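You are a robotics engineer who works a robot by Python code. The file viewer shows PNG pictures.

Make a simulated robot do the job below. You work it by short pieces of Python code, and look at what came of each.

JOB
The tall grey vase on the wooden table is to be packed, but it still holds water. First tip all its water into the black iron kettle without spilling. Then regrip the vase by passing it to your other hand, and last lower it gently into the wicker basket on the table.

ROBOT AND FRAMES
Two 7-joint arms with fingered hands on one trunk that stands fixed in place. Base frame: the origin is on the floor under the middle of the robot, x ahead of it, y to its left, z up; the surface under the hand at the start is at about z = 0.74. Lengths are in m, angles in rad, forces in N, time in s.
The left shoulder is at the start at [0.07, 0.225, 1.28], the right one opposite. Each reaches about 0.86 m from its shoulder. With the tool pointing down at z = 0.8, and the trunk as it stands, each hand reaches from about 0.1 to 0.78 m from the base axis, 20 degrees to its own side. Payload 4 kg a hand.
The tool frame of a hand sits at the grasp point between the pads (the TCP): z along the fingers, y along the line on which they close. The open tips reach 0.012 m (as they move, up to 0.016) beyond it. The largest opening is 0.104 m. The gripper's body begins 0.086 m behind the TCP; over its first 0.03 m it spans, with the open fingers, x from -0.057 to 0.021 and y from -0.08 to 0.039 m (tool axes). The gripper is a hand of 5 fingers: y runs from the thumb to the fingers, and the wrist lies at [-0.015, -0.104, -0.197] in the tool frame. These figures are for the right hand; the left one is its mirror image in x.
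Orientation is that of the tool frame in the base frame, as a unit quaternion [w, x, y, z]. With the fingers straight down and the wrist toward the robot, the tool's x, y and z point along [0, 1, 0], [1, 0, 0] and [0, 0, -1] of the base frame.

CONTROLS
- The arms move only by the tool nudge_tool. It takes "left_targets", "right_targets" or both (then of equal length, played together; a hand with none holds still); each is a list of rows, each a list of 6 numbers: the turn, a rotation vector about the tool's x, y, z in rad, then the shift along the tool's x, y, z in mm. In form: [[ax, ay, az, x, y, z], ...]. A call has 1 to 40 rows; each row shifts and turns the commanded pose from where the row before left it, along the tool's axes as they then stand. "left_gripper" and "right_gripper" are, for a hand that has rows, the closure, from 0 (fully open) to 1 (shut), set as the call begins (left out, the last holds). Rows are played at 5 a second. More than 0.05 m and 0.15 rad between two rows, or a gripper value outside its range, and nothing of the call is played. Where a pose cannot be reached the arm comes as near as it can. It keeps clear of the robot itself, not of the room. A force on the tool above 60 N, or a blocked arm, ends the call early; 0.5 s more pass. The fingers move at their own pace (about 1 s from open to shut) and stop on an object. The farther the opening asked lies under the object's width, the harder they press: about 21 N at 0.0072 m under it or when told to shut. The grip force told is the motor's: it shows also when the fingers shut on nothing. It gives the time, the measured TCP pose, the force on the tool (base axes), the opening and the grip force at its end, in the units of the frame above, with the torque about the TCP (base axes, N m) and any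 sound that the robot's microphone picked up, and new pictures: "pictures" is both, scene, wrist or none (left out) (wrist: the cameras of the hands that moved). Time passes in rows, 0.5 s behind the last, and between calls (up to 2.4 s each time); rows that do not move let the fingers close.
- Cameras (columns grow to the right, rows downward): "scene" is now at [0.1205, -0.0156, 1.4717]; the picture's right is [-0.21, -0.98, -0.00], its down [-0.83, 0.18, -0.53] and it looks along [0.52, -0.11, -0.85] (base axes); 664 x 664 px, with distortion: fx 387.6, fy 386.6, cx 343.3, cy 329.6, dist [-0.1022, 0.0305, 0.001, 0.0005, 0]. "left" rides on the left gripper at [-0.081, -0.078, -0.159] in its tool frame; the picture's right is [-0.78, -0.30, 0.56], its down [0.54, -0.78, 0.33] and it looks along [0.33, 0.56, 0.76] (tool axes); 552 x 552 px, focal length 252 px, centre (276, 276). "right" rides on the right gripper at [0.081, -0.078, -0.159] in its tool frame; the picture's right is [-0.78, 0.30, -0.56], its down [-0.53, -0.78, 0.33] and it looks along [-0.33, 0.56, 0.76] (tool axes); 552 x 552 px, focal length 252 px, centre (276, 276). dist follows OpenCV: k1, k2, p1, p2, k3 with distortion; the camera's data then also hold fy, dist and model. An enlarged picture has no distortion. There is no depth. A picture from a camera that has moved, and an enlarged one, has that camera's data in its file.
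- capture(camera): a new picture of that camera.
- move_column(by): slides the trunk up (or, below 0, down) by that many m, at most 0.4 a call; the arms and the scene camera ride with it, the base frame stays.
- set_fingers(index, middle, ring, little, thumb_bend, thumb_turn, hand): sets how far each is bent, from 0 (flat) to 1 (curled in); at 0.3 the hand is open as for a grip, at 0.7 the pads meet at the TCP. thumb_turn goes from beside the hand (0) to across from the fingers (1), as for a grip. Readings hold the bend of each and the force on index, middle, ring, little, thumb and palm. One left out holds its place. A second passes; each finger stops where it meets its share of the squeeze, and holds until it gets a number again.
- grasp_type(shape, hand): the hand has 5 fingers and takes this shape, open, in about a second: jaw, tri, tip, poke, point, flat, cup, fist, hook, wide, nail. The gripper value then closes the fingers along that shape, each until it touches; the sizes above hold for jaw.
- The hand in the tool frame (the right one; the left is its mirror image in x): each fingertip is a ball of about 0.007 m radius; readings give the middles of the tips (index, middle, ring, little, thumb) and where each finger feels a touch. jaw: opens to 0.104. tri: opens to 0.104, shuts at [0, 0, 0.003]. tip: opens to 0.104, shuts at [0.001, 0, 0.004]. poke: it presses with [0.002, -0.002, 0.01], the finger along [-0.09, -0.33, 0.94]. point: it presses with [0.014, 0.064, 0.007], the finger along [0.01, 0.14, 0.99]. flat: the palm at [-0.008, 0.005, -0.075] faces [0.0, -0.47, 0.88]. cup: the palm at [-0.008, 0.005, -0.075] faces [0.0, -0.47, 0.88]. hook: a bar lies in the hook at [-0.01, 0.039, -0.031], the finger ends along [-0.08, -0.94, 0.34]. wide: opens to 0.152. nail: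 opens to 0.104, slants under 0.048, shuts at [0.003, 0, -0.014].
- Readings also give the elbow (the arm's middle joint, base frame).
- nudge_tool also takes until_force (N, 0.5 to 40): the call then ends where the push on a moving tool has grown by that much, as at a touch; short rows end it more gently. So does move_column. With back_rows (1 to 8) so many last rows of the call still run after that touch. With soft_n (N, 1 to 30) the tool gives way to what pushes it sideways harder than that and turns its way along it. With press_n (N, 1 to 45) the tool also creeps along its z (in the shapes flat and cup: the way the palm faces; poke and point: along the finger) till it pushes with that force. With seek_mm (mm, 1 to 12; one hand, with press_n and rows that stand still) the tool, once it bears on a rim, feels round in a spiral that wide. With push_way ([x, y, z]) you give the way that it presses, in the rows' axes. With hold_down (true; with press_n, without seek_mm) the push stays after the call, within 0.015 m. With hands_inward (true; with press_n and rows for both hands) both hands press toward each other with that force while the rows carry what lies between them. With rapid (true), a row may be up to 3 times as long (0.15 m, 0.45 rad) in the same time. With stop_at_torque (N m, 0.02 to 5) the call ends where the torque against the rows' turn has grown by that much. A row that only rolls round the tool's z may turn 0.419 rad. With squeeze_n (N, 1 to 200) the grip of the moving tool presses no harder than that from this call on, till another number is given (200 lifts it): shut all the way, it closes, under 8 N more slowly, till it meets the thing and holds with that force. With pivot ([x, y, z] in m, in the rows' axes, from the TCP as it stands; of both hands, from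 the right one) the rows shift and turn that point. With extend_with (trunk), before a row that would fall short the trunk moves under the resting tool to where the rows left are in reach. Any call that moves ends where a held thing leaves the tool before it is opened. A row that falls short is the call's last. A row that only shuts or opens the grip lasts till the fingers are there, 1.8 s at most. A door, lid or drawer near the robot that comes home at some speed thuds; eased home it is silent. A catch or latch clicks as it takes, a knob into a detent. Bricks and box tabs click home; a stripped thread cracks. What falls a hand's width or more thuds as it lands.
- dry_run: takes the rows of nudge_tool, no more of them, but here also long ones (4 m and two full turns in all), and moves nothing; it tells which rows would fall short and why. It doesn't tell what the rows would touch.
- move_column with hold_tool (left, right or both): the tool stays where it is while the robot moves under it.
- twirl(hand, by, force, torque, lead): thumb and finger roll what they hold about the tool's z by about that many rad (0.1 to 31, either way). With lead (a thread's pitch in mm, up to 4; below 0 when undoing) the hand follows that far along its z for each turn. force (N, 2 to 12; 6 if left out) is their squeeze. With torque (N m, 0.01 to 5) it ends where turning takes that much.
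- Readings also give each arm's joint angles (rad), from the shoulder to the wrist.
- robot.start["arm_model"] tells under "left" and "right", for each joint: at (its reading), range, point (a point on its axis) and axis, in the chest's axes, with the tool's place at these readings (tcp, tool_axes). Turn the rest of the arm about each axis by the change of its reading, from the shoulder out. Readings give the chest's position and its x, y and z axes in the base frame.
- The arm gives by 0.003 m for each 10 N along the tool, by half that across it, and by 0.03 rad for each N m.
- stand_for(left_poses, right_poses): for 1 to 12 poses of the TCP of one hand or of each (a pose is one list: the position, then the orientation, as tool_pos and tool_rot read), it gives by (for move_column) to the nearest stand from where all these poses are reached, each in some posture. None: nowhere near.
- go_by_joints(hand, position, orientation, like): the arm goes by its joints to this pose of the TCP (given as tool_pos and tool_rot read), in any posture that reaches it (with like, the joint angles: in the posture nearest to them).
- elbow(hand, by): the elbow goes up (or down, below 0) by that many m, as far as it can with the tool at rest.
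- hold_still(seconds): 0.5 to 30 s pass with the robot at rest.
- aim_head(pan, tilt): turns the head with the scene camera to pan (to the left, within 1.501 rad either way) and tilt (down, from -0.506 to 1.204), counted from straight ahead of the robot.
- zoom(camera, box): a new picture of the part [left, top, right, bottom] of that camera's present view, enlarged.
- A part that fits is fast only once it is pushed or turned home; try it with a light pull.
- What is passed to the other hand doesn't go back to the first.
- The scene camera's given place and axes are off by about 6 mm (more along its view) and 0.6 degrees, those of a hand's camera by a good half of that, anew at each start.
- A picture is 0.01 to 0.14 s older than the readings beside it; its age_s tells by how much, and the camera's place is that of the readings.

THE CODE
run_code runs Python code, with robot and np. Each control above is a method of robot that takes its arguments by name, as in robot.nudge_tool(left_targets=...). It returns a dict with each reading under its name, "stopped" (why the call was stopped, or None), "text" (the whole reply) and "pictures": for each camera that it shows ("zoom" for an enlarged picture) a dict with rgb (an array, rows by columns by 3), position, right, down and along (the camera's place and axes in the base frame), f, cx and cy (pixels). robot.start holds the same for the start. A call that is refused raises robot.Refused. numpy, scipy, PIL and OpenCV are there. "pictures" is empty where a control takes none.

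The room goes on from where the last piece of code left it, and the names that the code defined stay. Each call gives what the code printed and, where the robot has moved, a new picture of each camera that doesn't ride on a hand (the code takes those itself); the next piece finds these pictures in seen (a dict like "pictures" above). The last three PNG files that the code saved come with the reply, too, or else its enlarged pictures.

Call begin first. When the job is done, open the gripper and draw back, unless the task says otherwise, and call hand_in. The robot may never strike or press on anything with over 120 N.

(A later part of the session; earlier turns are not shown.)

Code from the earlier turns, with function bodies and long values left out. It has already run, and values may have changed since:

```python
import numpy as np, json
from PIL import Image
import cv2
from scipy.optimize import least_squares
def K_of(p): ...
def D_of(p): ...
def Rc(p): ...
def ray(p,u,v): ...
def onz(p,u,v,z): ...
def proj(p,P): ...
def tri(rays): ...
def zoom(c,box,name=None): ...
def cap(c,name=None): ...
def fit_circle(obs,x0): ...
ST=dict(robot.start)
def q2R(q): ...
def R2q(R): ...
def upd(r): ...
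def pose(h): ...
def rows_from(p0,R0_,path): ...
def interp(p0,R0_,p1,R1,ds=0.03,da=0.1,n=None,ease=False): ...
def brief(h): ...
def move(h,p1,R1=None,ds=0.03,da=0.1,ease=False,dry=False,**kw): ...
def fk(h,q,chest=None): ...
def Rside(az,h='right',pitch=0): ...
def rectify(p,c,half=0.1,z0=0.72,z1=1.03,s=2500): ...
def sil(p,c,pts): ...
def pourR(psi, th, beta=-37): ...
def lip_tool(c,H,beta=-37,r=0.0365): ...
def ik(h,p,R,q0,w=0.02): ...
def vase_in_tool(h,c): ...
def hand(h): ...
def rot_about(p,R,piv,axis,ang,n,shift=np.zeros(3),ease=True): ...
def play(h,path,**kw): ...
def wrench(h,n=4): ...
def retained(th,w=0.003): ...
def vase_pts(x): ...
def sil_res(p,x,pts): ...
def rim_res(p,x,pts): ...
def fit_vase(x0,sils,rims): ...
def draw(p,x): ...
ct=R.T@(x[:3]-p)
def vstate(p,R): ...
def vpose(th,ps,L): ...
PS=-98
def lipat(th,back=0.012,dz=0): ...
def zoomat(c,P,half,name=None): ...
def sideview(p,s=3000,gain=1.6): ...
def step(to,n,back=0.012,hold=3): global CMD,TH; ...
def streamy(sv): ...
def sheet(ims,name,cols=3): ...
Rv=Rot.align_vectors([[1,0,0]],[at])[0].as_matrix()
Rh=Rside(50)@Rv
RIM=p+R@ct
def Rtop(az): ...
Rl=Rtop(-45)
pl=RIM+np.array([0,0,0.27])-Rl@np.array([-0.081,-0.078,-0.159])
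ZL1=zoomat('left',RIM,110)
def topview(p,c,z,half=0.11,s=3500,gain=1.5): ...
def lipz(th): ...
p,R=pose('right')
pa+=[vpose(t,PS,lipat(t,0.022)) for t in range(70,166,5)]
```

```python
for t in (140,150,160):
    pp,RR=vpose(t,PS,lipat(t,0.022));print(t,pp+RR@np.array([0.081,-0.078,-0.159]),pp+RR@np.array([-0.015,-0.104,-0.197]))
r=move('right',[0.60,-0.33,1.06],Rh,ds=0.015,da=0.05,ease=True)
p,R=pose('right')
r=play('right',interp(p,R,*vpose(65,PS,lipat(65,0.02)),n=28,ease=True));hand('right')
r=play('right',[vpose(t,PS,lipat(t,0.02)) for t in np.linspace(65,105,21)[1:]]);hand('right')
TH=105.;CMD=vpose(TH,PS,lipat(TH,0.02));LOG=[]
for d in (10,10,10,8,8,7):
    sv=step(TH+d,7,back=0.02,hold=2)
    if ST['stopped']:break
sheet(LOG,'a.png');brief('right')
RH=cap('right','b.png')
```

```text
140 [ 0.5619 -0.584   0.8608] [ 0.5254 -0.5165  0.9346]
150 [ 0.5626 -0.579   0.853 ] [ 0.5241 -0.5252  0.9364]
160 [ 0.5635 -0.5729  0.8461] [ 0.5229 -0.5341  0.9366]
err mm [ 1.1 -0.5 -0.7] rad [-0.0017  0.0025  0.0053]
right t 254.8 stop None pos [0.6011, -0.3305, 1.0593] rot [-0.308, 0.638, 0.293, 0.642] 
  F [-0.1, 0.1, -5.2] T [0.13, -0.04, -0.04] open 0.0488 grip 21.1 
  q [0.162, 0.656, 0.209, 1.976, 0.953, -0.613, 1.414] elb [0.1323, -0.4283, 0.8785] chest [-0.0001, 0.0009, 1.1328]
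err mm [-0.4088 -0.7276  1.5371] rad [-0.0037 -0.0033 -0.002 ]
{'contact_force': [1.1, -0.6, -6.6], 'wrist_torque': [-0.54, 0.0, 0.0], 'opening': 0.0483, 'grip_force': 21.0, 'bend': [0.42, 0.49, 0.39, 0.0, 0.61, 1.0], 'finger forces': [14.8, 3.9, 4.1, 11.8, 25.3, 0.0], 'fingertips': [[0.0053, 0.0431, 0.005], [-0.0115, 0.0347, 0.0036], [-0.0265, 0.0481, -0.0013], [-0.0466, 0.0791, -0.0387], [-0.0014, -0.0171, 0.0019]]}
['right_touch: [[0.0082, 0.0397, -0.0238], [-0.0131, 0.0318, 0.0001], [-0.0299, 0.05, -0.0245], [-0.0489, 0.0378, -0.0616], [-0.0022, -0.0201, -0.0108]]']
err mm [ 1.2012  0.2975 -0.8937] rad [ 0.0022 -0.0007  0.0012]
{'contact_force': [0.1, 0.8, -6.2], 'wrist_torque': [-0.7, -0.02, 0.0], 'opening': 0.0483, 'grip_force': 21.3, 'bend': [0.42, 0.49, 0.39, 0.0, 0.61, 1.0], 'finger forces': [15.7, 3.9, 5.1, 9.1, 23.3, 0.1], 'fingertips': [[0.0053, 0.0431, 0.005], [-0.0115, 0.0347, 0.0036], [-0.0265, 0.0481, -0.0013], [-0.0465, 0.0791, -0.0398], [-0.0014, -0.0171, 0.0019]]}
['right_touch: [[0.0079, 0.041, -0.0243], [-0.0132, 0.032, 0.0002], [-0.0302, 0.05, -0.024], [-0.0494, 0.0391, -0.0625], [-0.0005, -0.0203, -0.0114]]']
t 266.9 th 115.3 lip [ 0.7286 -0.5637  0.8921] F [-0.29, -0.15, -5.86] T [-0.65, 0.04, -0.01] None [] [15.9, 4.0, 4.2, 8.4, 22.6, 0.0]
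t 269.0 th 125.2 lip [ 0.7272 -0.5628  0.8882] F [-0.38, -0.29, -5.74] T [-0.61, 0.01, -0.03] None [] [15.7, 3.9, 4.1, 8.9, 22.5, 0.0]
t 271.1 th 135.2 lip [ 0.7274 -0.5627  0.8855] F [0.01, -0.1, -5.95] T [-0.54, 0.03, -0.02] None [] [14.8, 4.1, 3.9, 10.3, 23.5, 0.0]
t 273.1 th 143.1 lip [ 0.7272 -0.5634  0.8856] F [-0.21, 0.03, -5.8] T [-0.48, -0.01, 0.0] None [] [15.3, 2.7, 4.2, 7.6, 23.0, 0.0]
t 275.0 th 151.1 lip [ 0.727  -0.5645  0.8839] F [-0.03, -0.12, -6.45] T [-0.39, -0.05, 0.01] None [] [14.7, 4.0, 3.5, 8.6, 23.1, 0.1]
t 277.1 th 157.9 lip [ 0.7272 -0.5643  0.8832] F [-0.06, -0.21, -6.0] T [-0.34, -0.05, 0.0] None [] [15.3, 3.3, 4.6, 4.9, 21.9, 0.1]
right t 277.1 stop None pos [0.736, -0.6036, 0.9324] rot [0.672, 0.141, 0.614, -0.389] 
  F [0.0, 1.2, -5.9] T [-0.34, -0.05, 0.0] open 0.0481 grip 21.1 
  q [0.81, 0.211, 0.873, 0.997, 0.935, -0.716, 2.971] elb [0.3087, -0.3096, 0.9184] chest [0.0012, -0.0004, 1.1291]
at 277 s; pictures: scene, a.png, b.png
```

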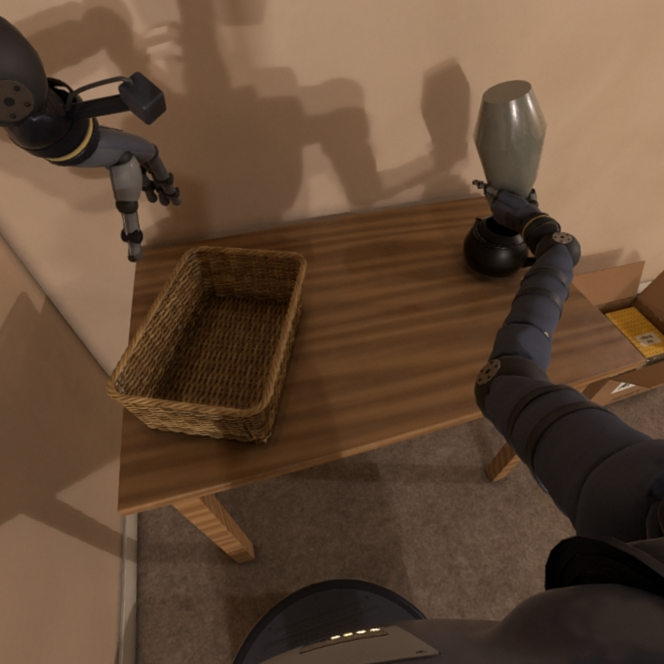

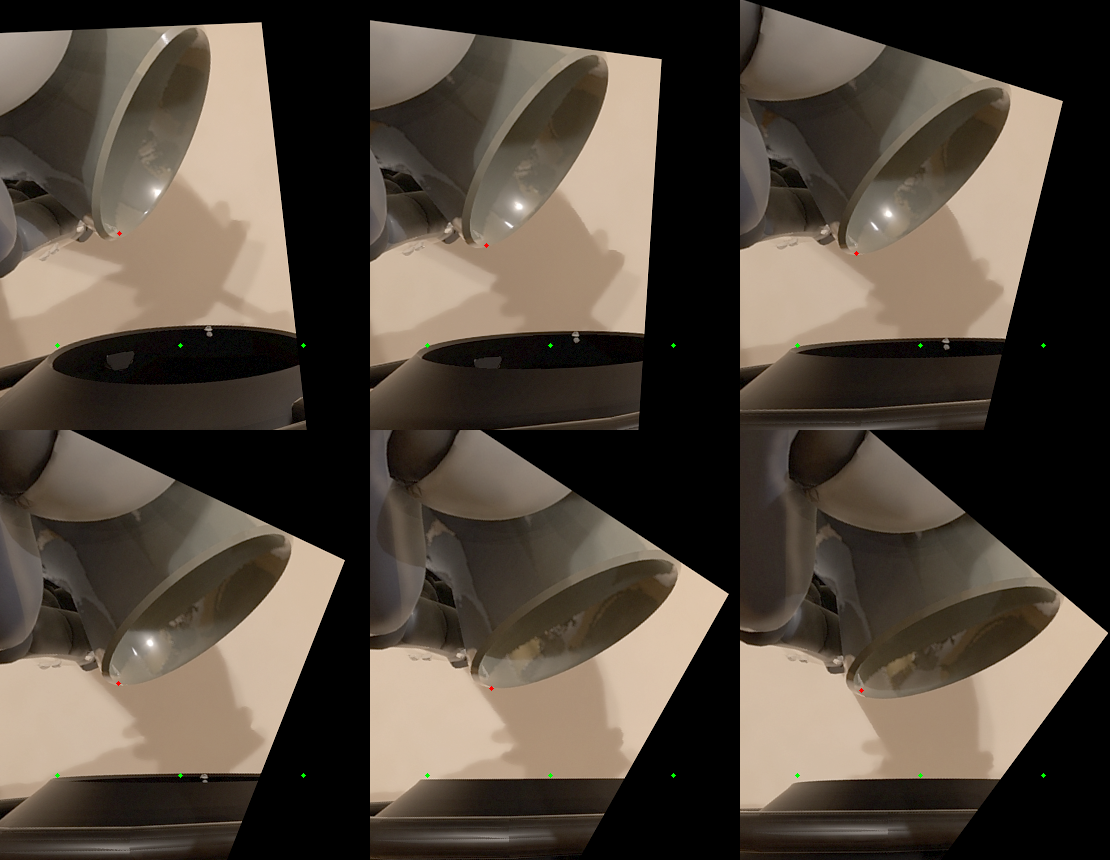

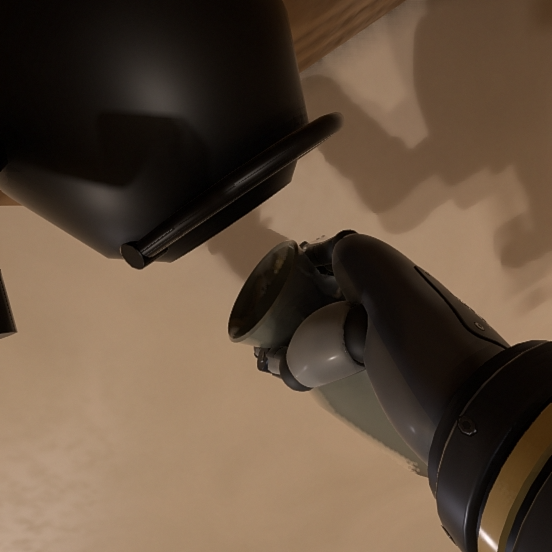

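```python
LOG=[]
for k in range(3):
    r=upd(robot.hold_still(seconds=3.5));print(ST['right_mean force']);LOG.append(sideview(zoom('right',[200,90,450,380])))
sheet(LOG,'a.png')
r=play('right',[vpose(t,PS,lipat(t,0.02)) for t in 158-93*(lambda s:3*s*s-2*s**3)(np.linspace(0,1,37)[1:])]);hand('right')
p,R=pose('right')
r=play('right',interp(p,R,np.array([0.60,-0.33,1.06]),Rh,n=28,ease=True));hand('right')
r=upd(robot.move_column(by=0.13,hold_tool='right'))
r=move('right',[0.50,-0.20,1.0],Rside(90)@Rv,ds=0.012,da=0.05,ease=True);hand('right')
p,R=pose('right');RIM=p+R@ct;print(RIM)
Rl=Rtop(-60);pl=RIM+np.array([0.0,0.0,0.27])-Rl@np.array([-0.081,-0.078,-0.159]);print(pl)
r=move('left',pl,Rl,dry=True)
```

```text
[0.1, 0.07, -6.01]
[0.01, 0.08, -5.97]
[-0.05, -0.04, -5.91]
err mm [ 0.9912 -0.0276 -0.6629] rad [ 0.0008 -0.0013 -0.0064]
{'contact_force': [0.2, -0.2, -5.3], 'wrist_torque': [-0.54, 0.0, 0.0], 'opening': 0.0486, 'grip_force': 20.9, 'bend': [0.42, 0.49, 0.38, 0.0, 0.62, 1.0], 'finger forces': [15.9, 5.1, 4.2, 9.6, 23.5, 0.0], 'fingertips': [[0.0061, 0.043, 0.005], [-0.0121, 0.0346, 0.0034], [-0.0253, 0.0491, -0.0007], [-0.0461, 0.0807, -0.0407], [-0.0014, -0.0174, 0.0018]]}
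['right_touch: [[0.0086, 0.0401, -0.024], [-0.0129, 0.0313, 0.0006], [-0.0302, 0.05, -0.0236], [-0.0487, 0.0396, -0.0642], [-0.0006, -0.0197, -0.0111]]']
err mm [-0.5 -0.7  2.1] rad [0.0002 0.0019 0.0034]
{'contact_force': [-0.1, 0.8, -6.3], 'wrist_torque': [0.1, -0.06, 0.01], 'opening': 0.049, 'grip_force': 20.7, 'bend': [0.41, 0.49, 0.4, 0.0, 0.62, 1.0], 'finger forces': [18.9, 3.3, 3.1, 3.4, 23.1, 0.0], 'fingertips': [[0.005, 0.0435, 0.005], [-0.0106, 0.0339, 0.0033], [-0.0269, 0.0483, -0.0014], [-0.0457, 0.078, -0.0379], [-0.0014, -0.0174, 0.0018]]}
['right_touch: [[0.0099, 0.0375, -0.0393], [-0.013, 0.0311, 0.0004], [-0.0302, 0.0493, -0.0244], [-0.0506, 0.0372, -0.0643], [-0.0009, -0.0194, -0.0121]]']
err mm [ 0.2 -2.8 -1. ] rad [ 0.0009  0.0001 -0.002 ]
right t 308.2 stop None pos [0.5002, -0.2028, 0.999] rot [0.508, -0.5, -0.491, -0.501] 
  F [0.3, 0.6, -5.8] T [0.13, 0.05, 0.0] open 0.0484 grip 21.0 
  q [0.578, 1.166, -1.196, 1.667, 0.44, 0.623, 2.18] elb [0.1592, -0.5211, 1.1435] chest [0.0008, -0.0001, 1.2595]
{'contact_force': [0.3, 0.6, -5.8], 'wrist_torque': [0.13, 0.05, 0.0], 'opening': 0.0484, 'grip_force': 21.0, 'bend': [0.42, 0.49, 0.4, 0.0, 0.62, 1.0], 'finger forces': [17.1, 2.8, 4.3, 4.3, 22.3, 0.0], 'fingertips': [[0.005, 0.0435, 0.005], [-0.0109, 0.0345, 0.0041], [-0.0267, 0.0473, -0.0008], [-0.0458, 0.0793, -0.0394], [-0.0008, -0.0169, 0.0023]]}
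['right_touch: [[0.0103, 0.0377, -0.0386], [-0.0127, 0.0312, 0.001], [-0.029, 0.0439, -0.0059], [-0.0497, 0.0383, -0.0638], [-0.0014, -0.0199, -0.0126]]']
[ 0.5055 -0.2248  1.0304]
[ 0.6146 -0.2519  1.1414]
left hand would fall short: row 12 (row 12: joint 2 at its end (1 is at the shoulder); short by 0.009 m and 0.017 rad; no clear posture reaches the last pose from here; it does with the tool turned by [-0.07, -0.244, 0.0] rad about the base axes; with extend_with the robot looks for a place from which the rows are in reach)
left fingertips at the last pose, as now bent (base frame): [[0.636, -0.306, 1.138], [0.651, -0.298, 1.137], [0.667, -0.29, 1.141], [0.678, -0.28, 1.16], [0.583, -0.201, 1.139]]
at 308 s; pictures: scene, a.png
```

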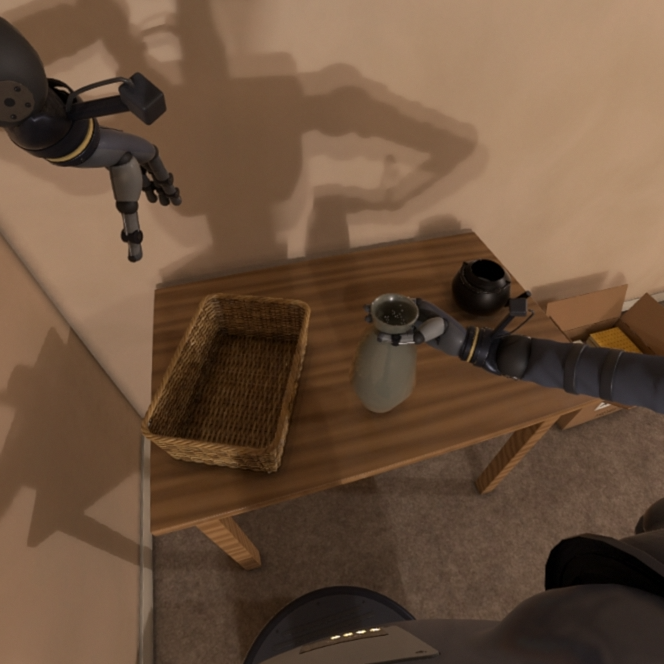

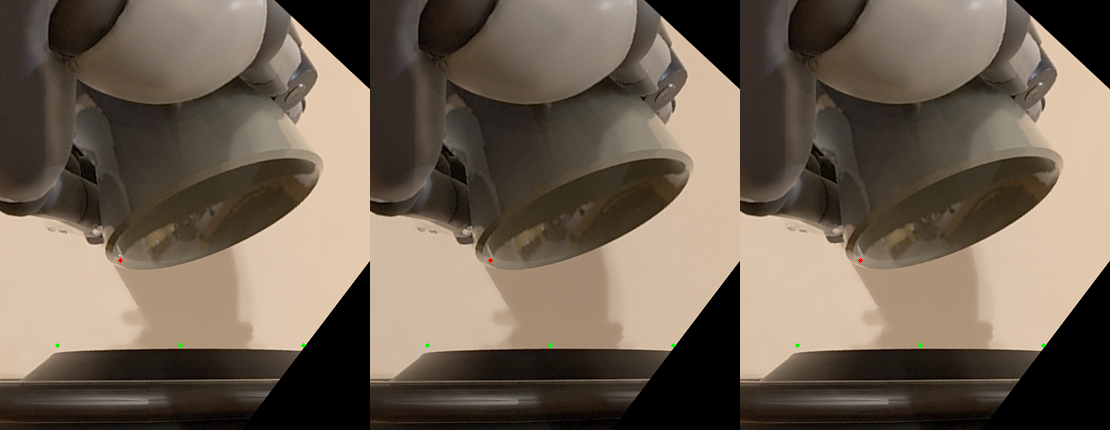

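```python
Rr=Rside(45)@Rv
r=move('right',np.array([0.50,-0.165,1.03])-Rr@ct,Rr,ds=0.012,da=0.05,ease=True);hand('right')
p,R=pose('right');RIM=p+R@ct;print(RIM)
r=upd(robot.grasp_type(shape='tri',hand='left'));hand('left')
for g in (0.35,0.17):
    r=upd(robot.nudge_tool(left_targets=[[0]*6]*3,left_gripper=g));hand('left')
Rl=Rtop(25)
p,R=pose('left')
pa=interp(p,R,RIM+np.array([0,0,0.09]),Rl)
pa+=interp(*pa[-1],RIM+np.array([0,0,-0.012]),Rl,ds=0.01)
print(len(pa));print(robot.dry_run(left_targets=rows_from(p,R,pa))['text'])
zs=zoomat('scene',pose('left')[0]+np.array([0,0,0.03]),120,'a.png')
```

```text
err mm [-0.461   2.19    1.4672] rad [-0.002  -0.0027  0.0026]
right t 313.5 stop None pos [0.5113, -0.1435, 1.0] rot [-0.278, 0.649, 0.265, 0.657] 
  F [0.2, -0.5, -5.8] T [0.11, -0.09, 0.01] open 0.0499 grip 21.0 
  q [-0.304, -0.04, -0.024, 2.075, 0.592, -0.241, 0.969] elb [-0.0118, -0.2098, 0.9422] chest [0.0007, 0.0006, 1.2598]
{'contact_force': [0.2, -0.5, -5.8], 'wrist_torque': [0.11, -0.09, 0.01], 'opening': 0.0499, 'grip_force': 21.0, 'bend': [0.4, 0.5, 0.4, 0.0, 0.62, 1.0], 'finger forces': [19.3, 3.1, 3.8, 3.4, 24.5, 0.0], 'fingertips': [[0.0043, 0.0447, 0.0048], [-0.0109, 0.0345, 0.0041], [-0.0255, 0.048, -0.0009], [-0.0462, 0.0783, -0.039], [-0.0021, -0.0167, 0.0017]]}
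['right_touch: [[0.0103, 0.037, -0.0381], [-0.0134, 0.0309, -0.0009], [-0.0304, 0.0491, -0.0227], [-0.0513, 0.0378, -0.0628], [-0.0022, -0.0194, -0.012]]']
[ 0.4995 -0.1628  1.0315]
{'contact_force': [0.7, 0.0, -0.1], 'wrist_torque': [-0.01, 0.01, -0.03], 'opening': 0.102, 'grip_force': 0.1, 'bend': [0.31, 0.3, 0.93, 0.93, 0.3, 0.97], 'finger forces': [0.1, 0.1, 0.0, 0.0, 0.0, 0.0], 'fingertips': [[-0.0094, 0.0582, 0.0028], [0.0088, 0.0587, 0.0032], [0.0253, -0.0076, -0.0523], [0.0372, -0.0089, -0.0564], [-0.0002, -0.0584, 0.0021]]}
[]
{'contact_force': [0.2, 0.3, -0.1], 'wrist_torque': [-0.01, -0.01, 0.0], 'opening': 0.0669, 'grip_force': 0.2, 'bend': [0.44, 0.44, 0.95, 0.96, 0.45, 0.99], 'finger forces': [0.0, 0.0, 0.0, 0.1, 0.0, 0.1], 'fingertips': [[-0.0093, 0.0397, 0.0044], [0.0098, 0.0413, 0.0043], [0.0251, -0.0067, -0.055], [0.0375, -0.008, -0.0618], [0.0, -0.0405, 0.0026]]}
[]
{'contact_force': [-0.4, 0.1, -0.6], 'wrist_torque': [0.0, 0.02, -0.02], 'opening': 0.0867, 'grip_force': 0.0, 'bend': [0.37, 0.37, 0.95, 0.96, 0.37, 0.98], 'finger forces': [0.0, 0.0, 0.0, 0.0, 0.0, 0.0], 'fingertips': [[-0.009, 0.0499, 0.0041], [0.0087, 0.0499, 0.0045], [0.0251, -0.0067, -0.055], [0.0375, -0.008, -0.0618], [0.0, -0.0516, 0.0035]]}
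[]
20
every row is in reach
left fingertips at the last pose, as now bent (base frame): [[0.547, -0.151, 1.015], [0.539, -0.134, 1.015], [0.481, -0.144, 1.074], [0.475, -0.133, 1.081], [0.451, -0.185, 1.016]]
at 317 s; pictures: scene, a.png
```

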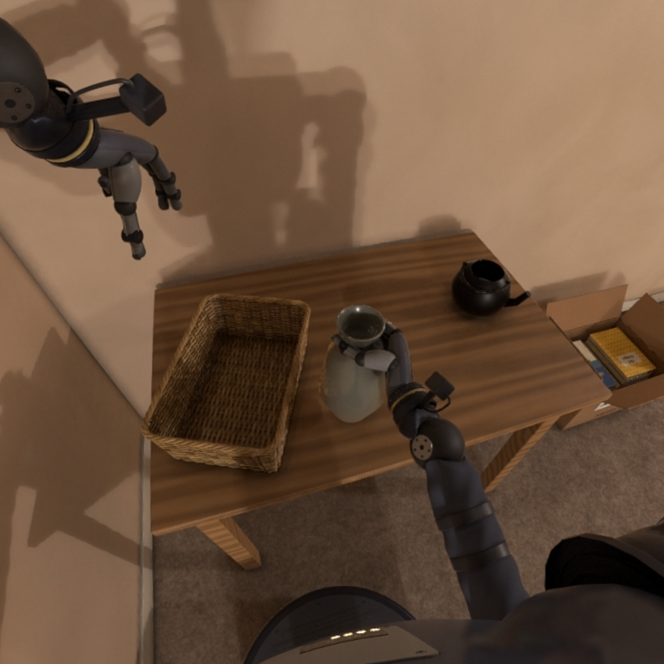

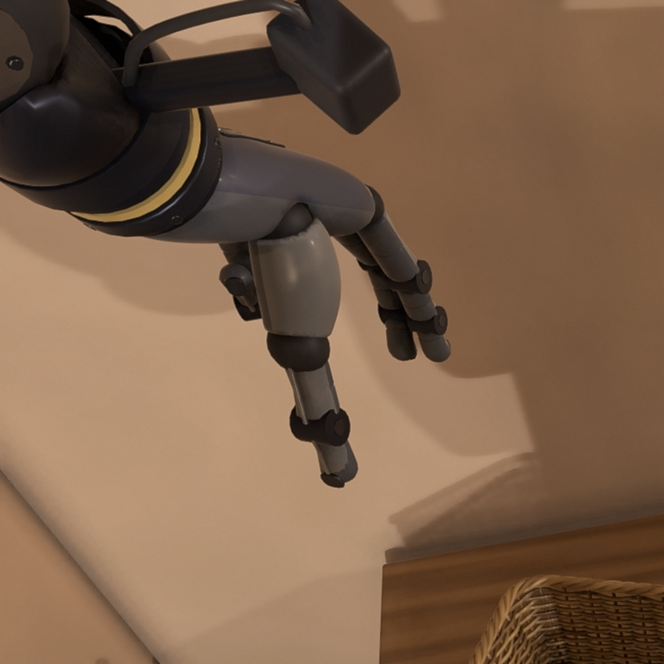

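```python
r=move('left',RIM+np.array([0,0,0.11]),Rl,ds=0.025,ease=True)
r=move('left',RIM+np.array([0,0,0.04]),Rl,ds=0.012,ease=True)
hand('right')
ZL=zoomat('left',RIM,110,'a.png')
ZRr=zoomat('right',RIM+np.array([0,0,0.01]),120,'b.png')
zs=zoomat('scene',RIM,65,'c.png')
```

```text
err mm [-3.6063 -1.2216 -0.5743] rad [ 0.0044 -0.0005  0.0012]
left t 320.6 stop None pos [0.4959, -0.164, 1.1409] rot [-0.001, 0.537, 0.844, 0.002] 
  F [-0.9, 0.2, 1.1] T [0.0, -0.01, 0.01] open 0.0867 grip 0.1 
  q [1.833, -0.276, -1.595, 1.286, 1.239, -1.806, 1.927] elb [0.3748, 0.1175, 1.3424] chest [-0.0006, -0.001, 1.2594]
err mm [ 1.0937  1.3784 -0.6743] rad [-0.0057  0.006  -0.0016]
left t 322.9 stop None pos [0.5006, -0.1614, 1.0708] rot [-0.001, 0.538, 0.843, -0.004] 
  F [-0.3, -0.8, 0.5] T [-0.01, -0.01, -0.04] open 0.0867 grip 0.0 
  q [1.684, -0.271, -1.662, 1.312, 1.124, -1.751, 1.983] elb [0.3809, 0.1179, 1.2919] chest [0.0004, 0.0, 1.2606]
{'contact_force': [-0.1, 0.1, -5.9], 'wrist_torque': [0.1, -0.07, 0.0], 'opening': 0.0489, 'grip_force': 20.7, 'bend': [0.42, 0.5, 0.4, 0.0, 0.62, 1.0], 'finger forces': [17.5, 2.9, 3.2, 3.7, 22.1, 0.0], 'fingertips': [[0.0045, 0.0424, 0.0047], [-0.0109, 0.0345, 0.0041], [-0.0265, 0.0466, -0.0011], [-0.0452, 0.0788, -0.04], [-0.0025, -0.0165, 0.003]]}
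['right_touch: [[0.0101, 0.037, -0.0383], [-0.0135, 0.0314, -0.0002], [-0.03, 0.0485, -0.0227], [-0.0501, 0.0387, -0.0617], [-0.0013, -0.021, -0.0115]]']
at 323 s; pictures: scene, a.png, b.png, c.png
```

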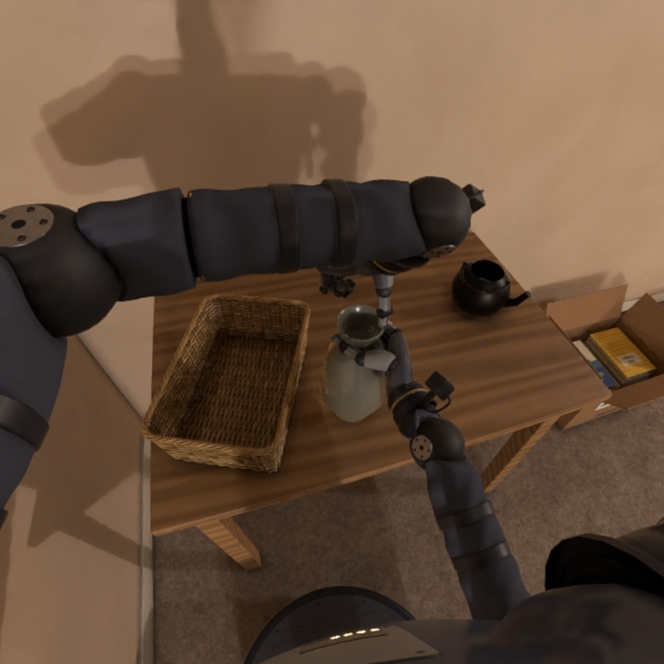

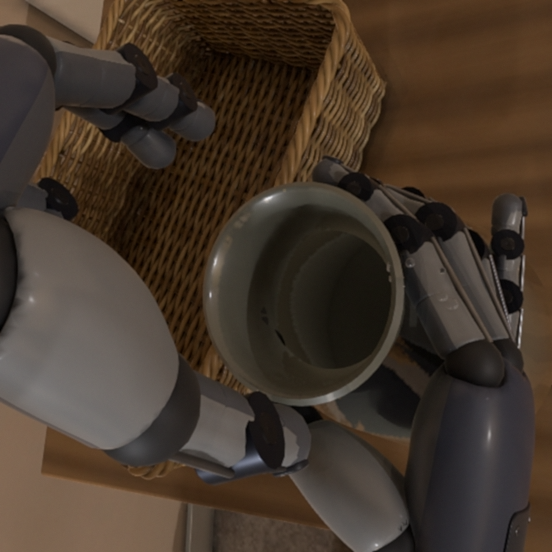

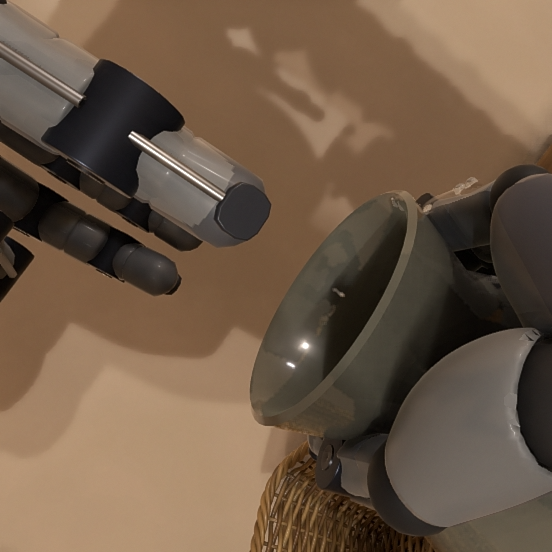

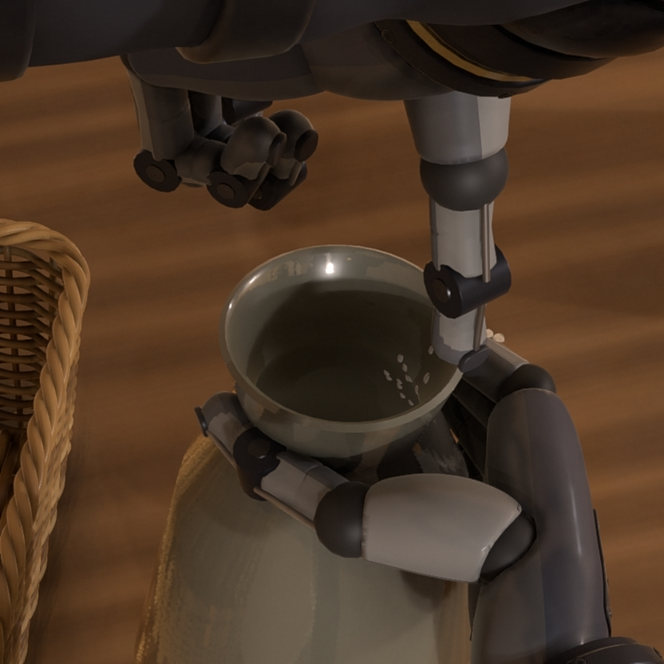

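```python
rl=[(204,290),(212,248),(240,207),(280,185),(310,182),(355,196),(388,230),(404,280),(397,330),(370,378),(330,401),(300,406),(255,393),(220,350)]
rr_=[(398,191),(360,207),(315,252),(275,318),(253,375),(251,408),(268,425),(300,412),(350,362),(392,295),(415,235),(415,203)]
rs=[(220,330),(232,290),(270,257),(330,245),(390,258),(430,287),(420,418),(360,432),(290,420),(240,385)]
def fit_rim(obs,r=0.0372):
    def res(x):
        return np.array([np.hypot(*(onz(p,u,v,x[2])[:2]-x[:2]))-r for p,pts in obs for u,v in pts])
    s=least_squares(res,RIM);return s.x,np.abs(s.fun).max()
print('left',fit_rim([(ZL,rl)]),'\nright',fit_rim([(ZRr,rr_)]),'\nscene',fit_rim([(zs,rs)]))
print('all',fit_circle([(ZL,rl),(ZRr,rr_),(zs,rs)],np.r_[RIM,0.037]))
def tips(h):
    p,R=pose(h);return p+np.array(ST[h+'_fingertips'])@R.T
print(pose('left')[0],tips('left'),tips('right'))
ims=[]
for Z in (ZL,ZRr):
    im=Z['rgb'].copy()
    for P in tips('left')[[0,1,4]]:
        u,v=proj(Z,P)[0];dist=(P-Z['position'])@Z['along'];cv2.circle(im,(int(u),int(v)),int(0.007*Z['f']/dist),(0,255,0),1)
    ims.append(im)
Image.fromarray(np.hstack(ims)).save('a.png')
Image.fromarray(topview(ZL,RIM,RIM[2]-0.018,half=0.09)).save('b.png')
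```

```text
left (array([ 0.4963, -0.1708,  1.033 ]), np.float64(0.0012895914786359639)) 
right (array([ 0.4898, -0.1669,  1.0292]), np.float64(0.0018114501998693355)) 
scene (array([ 0.5005, -0.1658,  1.0303]), np.float64(0.002578930050004591))
all (array([ 0.4991, -0.1668,  1.0267,  0.0386]), np.float64(0.0051602711208644444))
[ 0.5006 -0.1614  1.0708] [[ 0.5496 -0.1486  1.0663]
 [ 0.5422 -0.1325  1.0659]
 [ 0.4843 -0.1411  1.1258]
 [ 0.4779 -0.1304  1.1326]
 [ 0.4538 -0.1832  1.0677]] [[ 0.5447 -0.1705  1.0042]
 [ 0.5387 -0.1651  0.9889]
 [ 0.5437 -0.177   0.973 ]
 [ 0.5392 -0.2269  0.9533]
 [ 0.5017 -0.1301  0.9978]]
at 323 s; pictures: a.png, b.png
```

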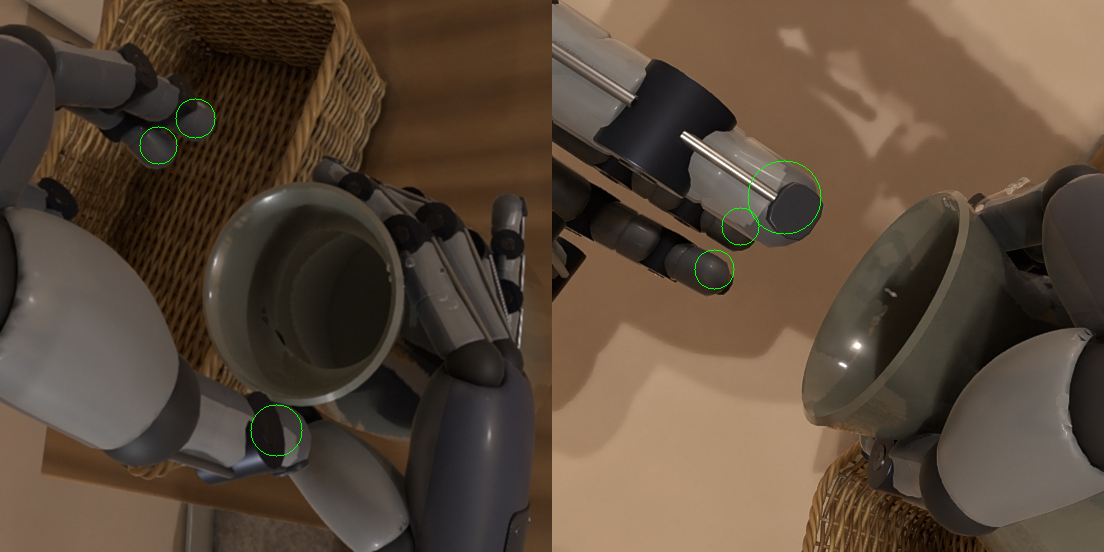

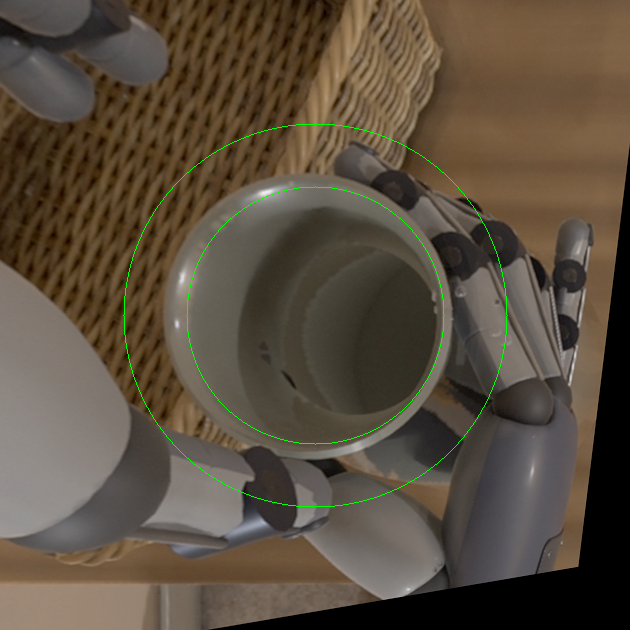

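```python
x=fit_vase(np.r_[RIM,0,0,1.],[],[(ZL,rl),(ZRr,rr_),(zs,rs)]);print(x)
RC=np.array([0.498,-0.166,1.030])
r=move('left',RC+np.array([0,0,0.022]),Rl,ds=0.006,ease=True)
r=move('left',RC+np.array([0,0,0.003]),Rl,ds=0.003,until_force=3)
hand('left');hand('right')
ZL=zoomat('left',RIM,100,'a.png')
ZRr=zoomat('right',RIM,110,'b.png')
zs=zoomat('scene',RIM,60,'c.png')
```

```text
res 12.523581915970178 6.272499479285209
[ 0.4983 -0.167   1.0275 -0.0449 -0.0443  0.9979]
err mm [ 0.8 -0.7  0.4] rad [ 0.0001 -0.0072  0.0001]
left t 324.2 stop None pos [0.4988, -0.1667, 1.0524] rot [0.003, 0.537, 0.843, 0.002] 
  F [0.9, 0.5, 0.5] T [0.0, -0.01, -0.02] open 0.0867 grip 0.1 
  q [1.651, -0.291, -1.691, 1.306, 1.096, -1.738, 2.007] elb [0.3808, 0.1121, 1.2839] chest [0.0004, 0.0001, 1.2604]
err mm [-0.8  0.2 -0.4] rad [ 0.0055  0.0012 -0.0016]
left t 326.0 stop None pos [0.4972, -0.1658, 1.0326] rot [-0.002, 0.538, 0.843, 0.002] 
  F [0.4, 0.8, 0.3] T [0.01, 0.02, 0.06] open 0.0867 grip 0.2 
  q [1.566, -0.29, -1.67, 1.297, 1.011, -1.761, 1.991] elb [0.3812, 0.1111, 1.2597] chest [0.0003, -0.0007, 1.2628]
{'contact_force': [0.4, 0.8, 0.3], 'wrist_torque': [0.01, 0.02, 0.06], 'opening': 0.0867, 'grip_force': 0.2, 'bend': [0.37, 0.37, 0.95, 0.96, 0.37, 0.98], 'finger forces': [0.0, 0.1, 0.0, 0.0, 0.0, 0.0], 'fingertips': [[-0.009, 0.0499, 0.0041], [0.0087, 0.0499, 0.0045], [0.0251, -0.0067, -0.055], [0.0375, -0.008, -0.0618], [0.0, -0.0516, 0.0035]]}
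[]
{'contact_force': [-0.1, -0.3, -5.4], 'wrist_torque': [0.1, -0.06, 0.01], 'opening': 0.0488, 'grip_force': 21.5, 'bend': [0.42, 0.5, 0.4, 0.0, 0.61, 1.0], 'finger forces': [15.6, 3.0, 3.0, 6.9, 23.8, 0.1], 'fingertips': [[0.0045, 0.0424, 0.0047], [-0.0109, 0.0345, 0.0041], [-0.0262, 0.0461, -0.001], [-0.0456, 0.0782, -0.0377], [-0.0022, -0.0168, 0.0023]]}
['right_touch: [[0.0101, 0.0381, -0.0384], [-0.013, 0.03, -0.0002], [-0.03, 0.0423, -0.0041], [-0.0483, 0.0385, -0.0607], [-0.0013, -0.0207, -0.0123]]']
at 326 s; pictures: scene, a.png, b.png, c.png
```

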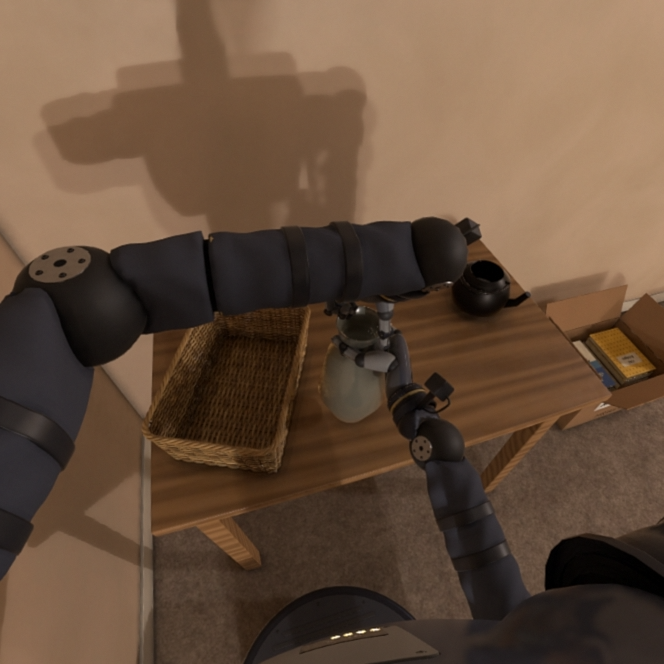

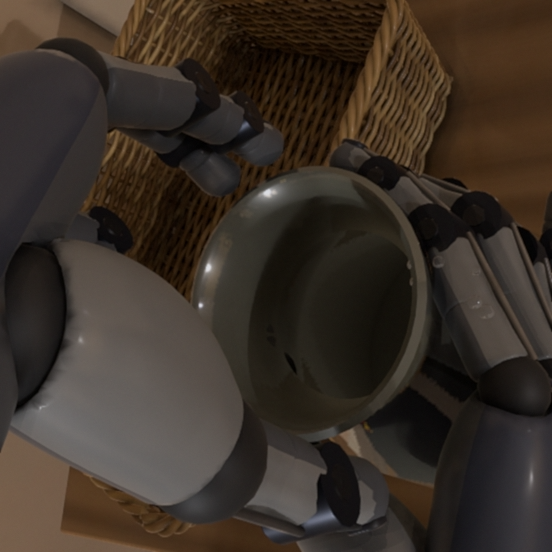

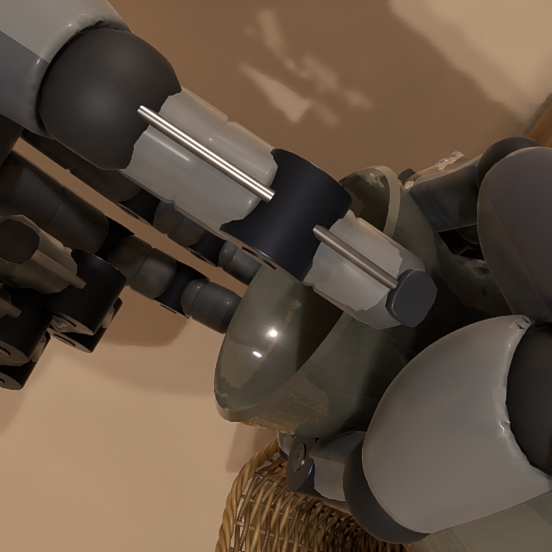

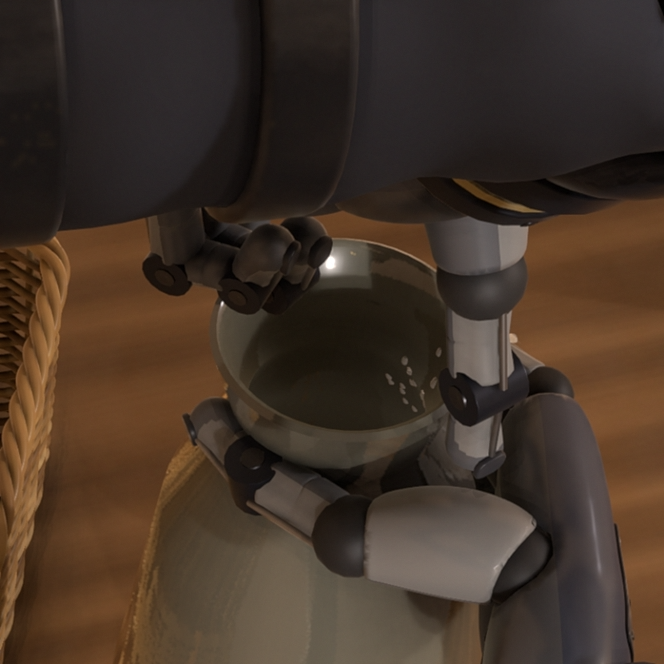

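```python
Image.fromarray(topview(ZL,RC,RC[2],half=0.08)).save('c.png')
for i in range(7):
    r=upd(robot.nudge_tool(left_targets=[[0,0,0,0,0,2]]))
    print(ST['left_tool_pos'],ST['left_finger forces'],ST['left_contact_force'],ST['stopped'])
    if max(ST['left_finger forces'])>0.4 or ST['stopped']:break
hand('left');hand('right')
ZL=zoomat('left',RIM,100)
ZRr=zoomat('right',RIM,110)
Image.fromarray(np.hstack([ZL['rgb'],ZRr['rgb']])).save('a.png')
zs=zoomat('scene',RIM,60,'b.png')
```

```text
[0.4966, -0.167, 1.0316] [0.1, 0.1, 0.1, 0.1, 0.0, 0.0] [0.1, 0.4, -0.6] None
[0.4978, -0.1661, 1.0293] [0.0, 0.0, 0.0, 0.0, 0.0, 0.0] [0.0, -0.1, 0.1] None
[0.4968, -0.1662, 1.0269] [0.0, 0.0, 0.1, 0.0, 0.0, 0.0] [0.7, -0.3, -0.1] None
[0.4972, -0.1675, 1.0256] [0.0, 0.0, 0.0, 0.0, 0.0, 0.0] [-0.6, -1.3, 0.0] None
[0.4984, -0.1671, 1.0244] [0.0, 0.0, 0.0, 0.1, 0.1, 0.0] [1.8, -0.3, 1.4] None
[0.4979, -0.1657, 1.0218] [0.0, 0.0, 0.1, 0.0, 0.1, 0.0] [0.3, -0.5, 3.4] None
[0.4997, -0.166, 1.02] [0.1, 0.1, 0.0, 0.0, 0.1, 0.0] [1.6, -0.8, 3.4] None
{'contact_force': [1.6, -0.8, 3.4], 'wrist_torque': [-0.06, 0.19, 0.07], 'opening': 0.0874, 'grip_force': 0.1, 'bend': [0.37, 0.37, 0.95, 0.96, 0.36, 0.98], 'finger forces': [0.1, 0.1, 0.0, 0.0, 0.1, 0.0], 'fingertips': [[-0.009, 0.0499, 0.0041], [0.0087, 0.0499, 0.0045], [0.0251, -0.0067, -0.055], [0.0375, -0.008, -0.0618], [-0.0013, -0.0508, 0.0031]]}
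['left_touch: [-, -, -, -, [0.0047, -0.0565, 0.0108]]']
{'contact_force': [-1.1, 1.2, -8.7], 'wrist_torque': [0.26, -0.28, -0.14], 'opening': 0.049, 'grip_force': 21.2, 'bend': [0.42, 0.5, 0.4, 0.0, 0.61, 1.0], 'finger forces': [15.6, 3.1, 3.3, 5.8, 22.6, 0.0], 'fingertips': [[0.0045, 0.0424, 0.0047], [-0.0109, 0.0345, 0.0041], [-0.0259, 0.0469, -0.0004], [-0.0467, 0.0787, -0.0402], [-0.0019, -0.0176, 0.0021]]}
['right_touch: [[0.0099, 0.0368, -0.0376], [-0.013, 0.0307, -0.0003], [-0.0297, 0.0486, -0.0234], [-0.0494, 0.0395, -0.0615], [-0.0026, -0.0209, -0.0121]]']
at 330 s; pictures: scene, c.png, a.png, b.png
```

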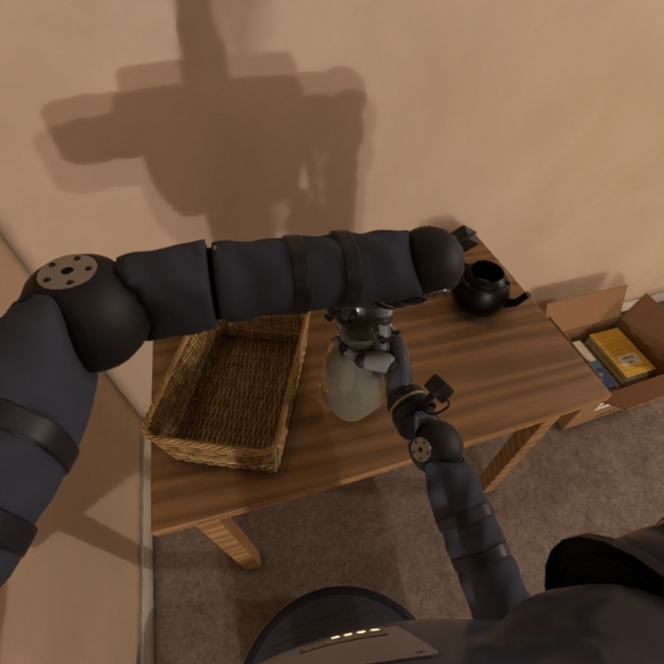

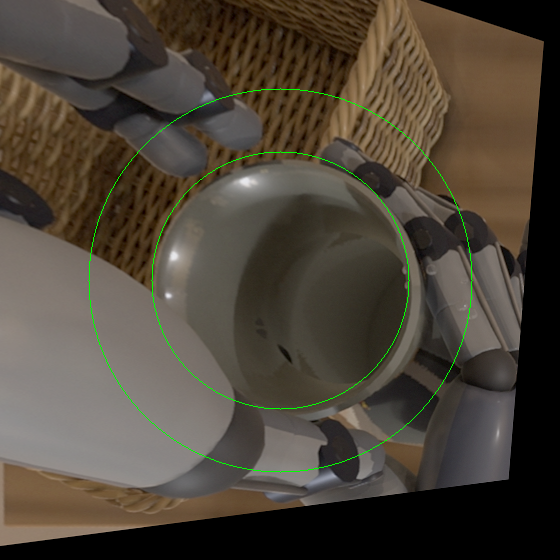

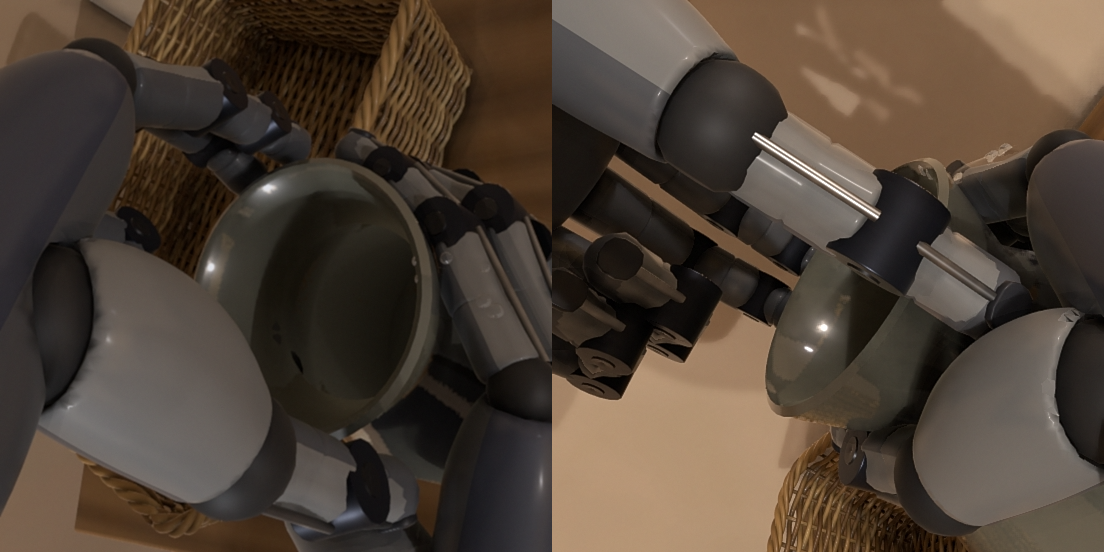

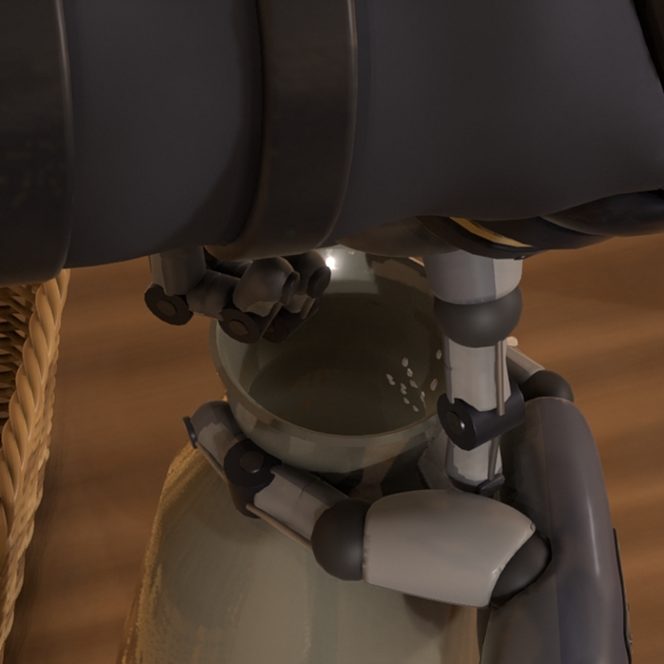

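```python
r=upd(robot.nudge_tool(left_targets=[[0,0,0,-2,0,-0.5]]+[[0]*6]*2));hand('left')
r=upd(robot.nudge_tool(left_targets=[[0]*6]*8,left_gripper=1.0,squeeze_n=4));hand('left');hand('right');brief('left')
print(ST.get('left_mean force'),ST.get('right_mean force'))
ZL=zoomat('left',RIM,100)
ZRr=zoomat('right',RIM,110)
Image.fromarray(np.hstack([ZL['rgb'],ZRr['rgb']])).save('a.png')
zs=zoomat('scene',RIM,60,'b.png')
```

```text
{'contact_force': [2.1, -1.1, 0.6], 'wrist_torque': [-0.05, 0.09, 0.07], 'opening': 0.0839, 'grip_force': 0.0, 'bend': [0.37, 0.37, 0.95, 0.96, 0.39, 0.99], 'finger forces': [0.0, 0.0, 0.0, 0.1, 0.0, 0.0], 'fingertips': [[-0.009, 0.0499, 0.0041], [0.0087, 0.0499, 0.0045], [0.0251, -0.0067, -0.055], [0.0375, -0.008, -0.0618], [-0.0003, -0.0503, 0.0029]]}
['left_touch: [-, -, -, -, [0.0054, -0.0556, 0.01]]']
{'contact_force': [-0.5, -0.1, 1.3], 'wrist_torque': [0.03, -0.01, -0.05], 'opening': 0.0654, 'grip_force': 4.2, 'bend': [0.44, 0.44, 0.99, 1.0, 0.45, 0.99], 'finger forces': [1.3, 2.0, 0.0, 0.1, 4.0, 0.1], 'fingertips': [[-0.0086, 0.0411, 0.004], [0.0087, 0.041, 0.0041], [0.0245, -0.0044, -0.0624], [0.0362, -0.0076, -0.0679], [-0.0004, -0.0404, 0.0023]]}
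['left_touch: [[-0.0087, 0.0351, 0.0013], [0.0059, 0.0362, 0.0028], -, -, [-0.0008, -0.0356, -0.0036]]']
{'contact_force': [1.2, 0.6, -5.3], 'wrist_torque': [0.1, -0.02, 0.03], 'opening': 0.0487, 'grip_force': 20.7, 'bend': [0.42, 0.5, 0.4, 0.0, 0.61, 1.0], 'finger forces': [17.5, 3.5, 3.1, 5.7, 24.1, 0.0], 'fingertips': [[0.0045, 0.0424, 0.0047], [-0.0109, 0.0345, 0.0041], [-0.0259, 0.0469, -0.0004], [-0.0459, 0.0788, -0.0393], [-0.001, -0.0177, 0.0019]]}
['right_touch: [[0.0099, 0.0376, -0.0382], [-0.0133, 0.0306, 0.0003], [-0.0299, 0.0486, -0.0231], [-0.0495, 0.0386, -0.0611], [-0.0015, -0.0199, -0.0116]]']
left t 333.9 stop None pos [0.4985, -0.1679, 1.0201] rot [-0.002, 0.538, 0.843, 0.001] 
  F [-0.5, -0.1, 1.3] T [0.03, -0.01, -0.05] open 0.0654 grip 4.2 
  q [1.541, -0.3, -1.688, 1.278, 0.991, -1.744, 1.995] elb [0.3812, 0.1111, 1.2502] chest [0.0004, -0.0008, 1.2628]
[-0.21, 0.18, 0.14] [0.5, 0.02, -5.59]
at 334 s; pictures: scene, a.png, b.png
```

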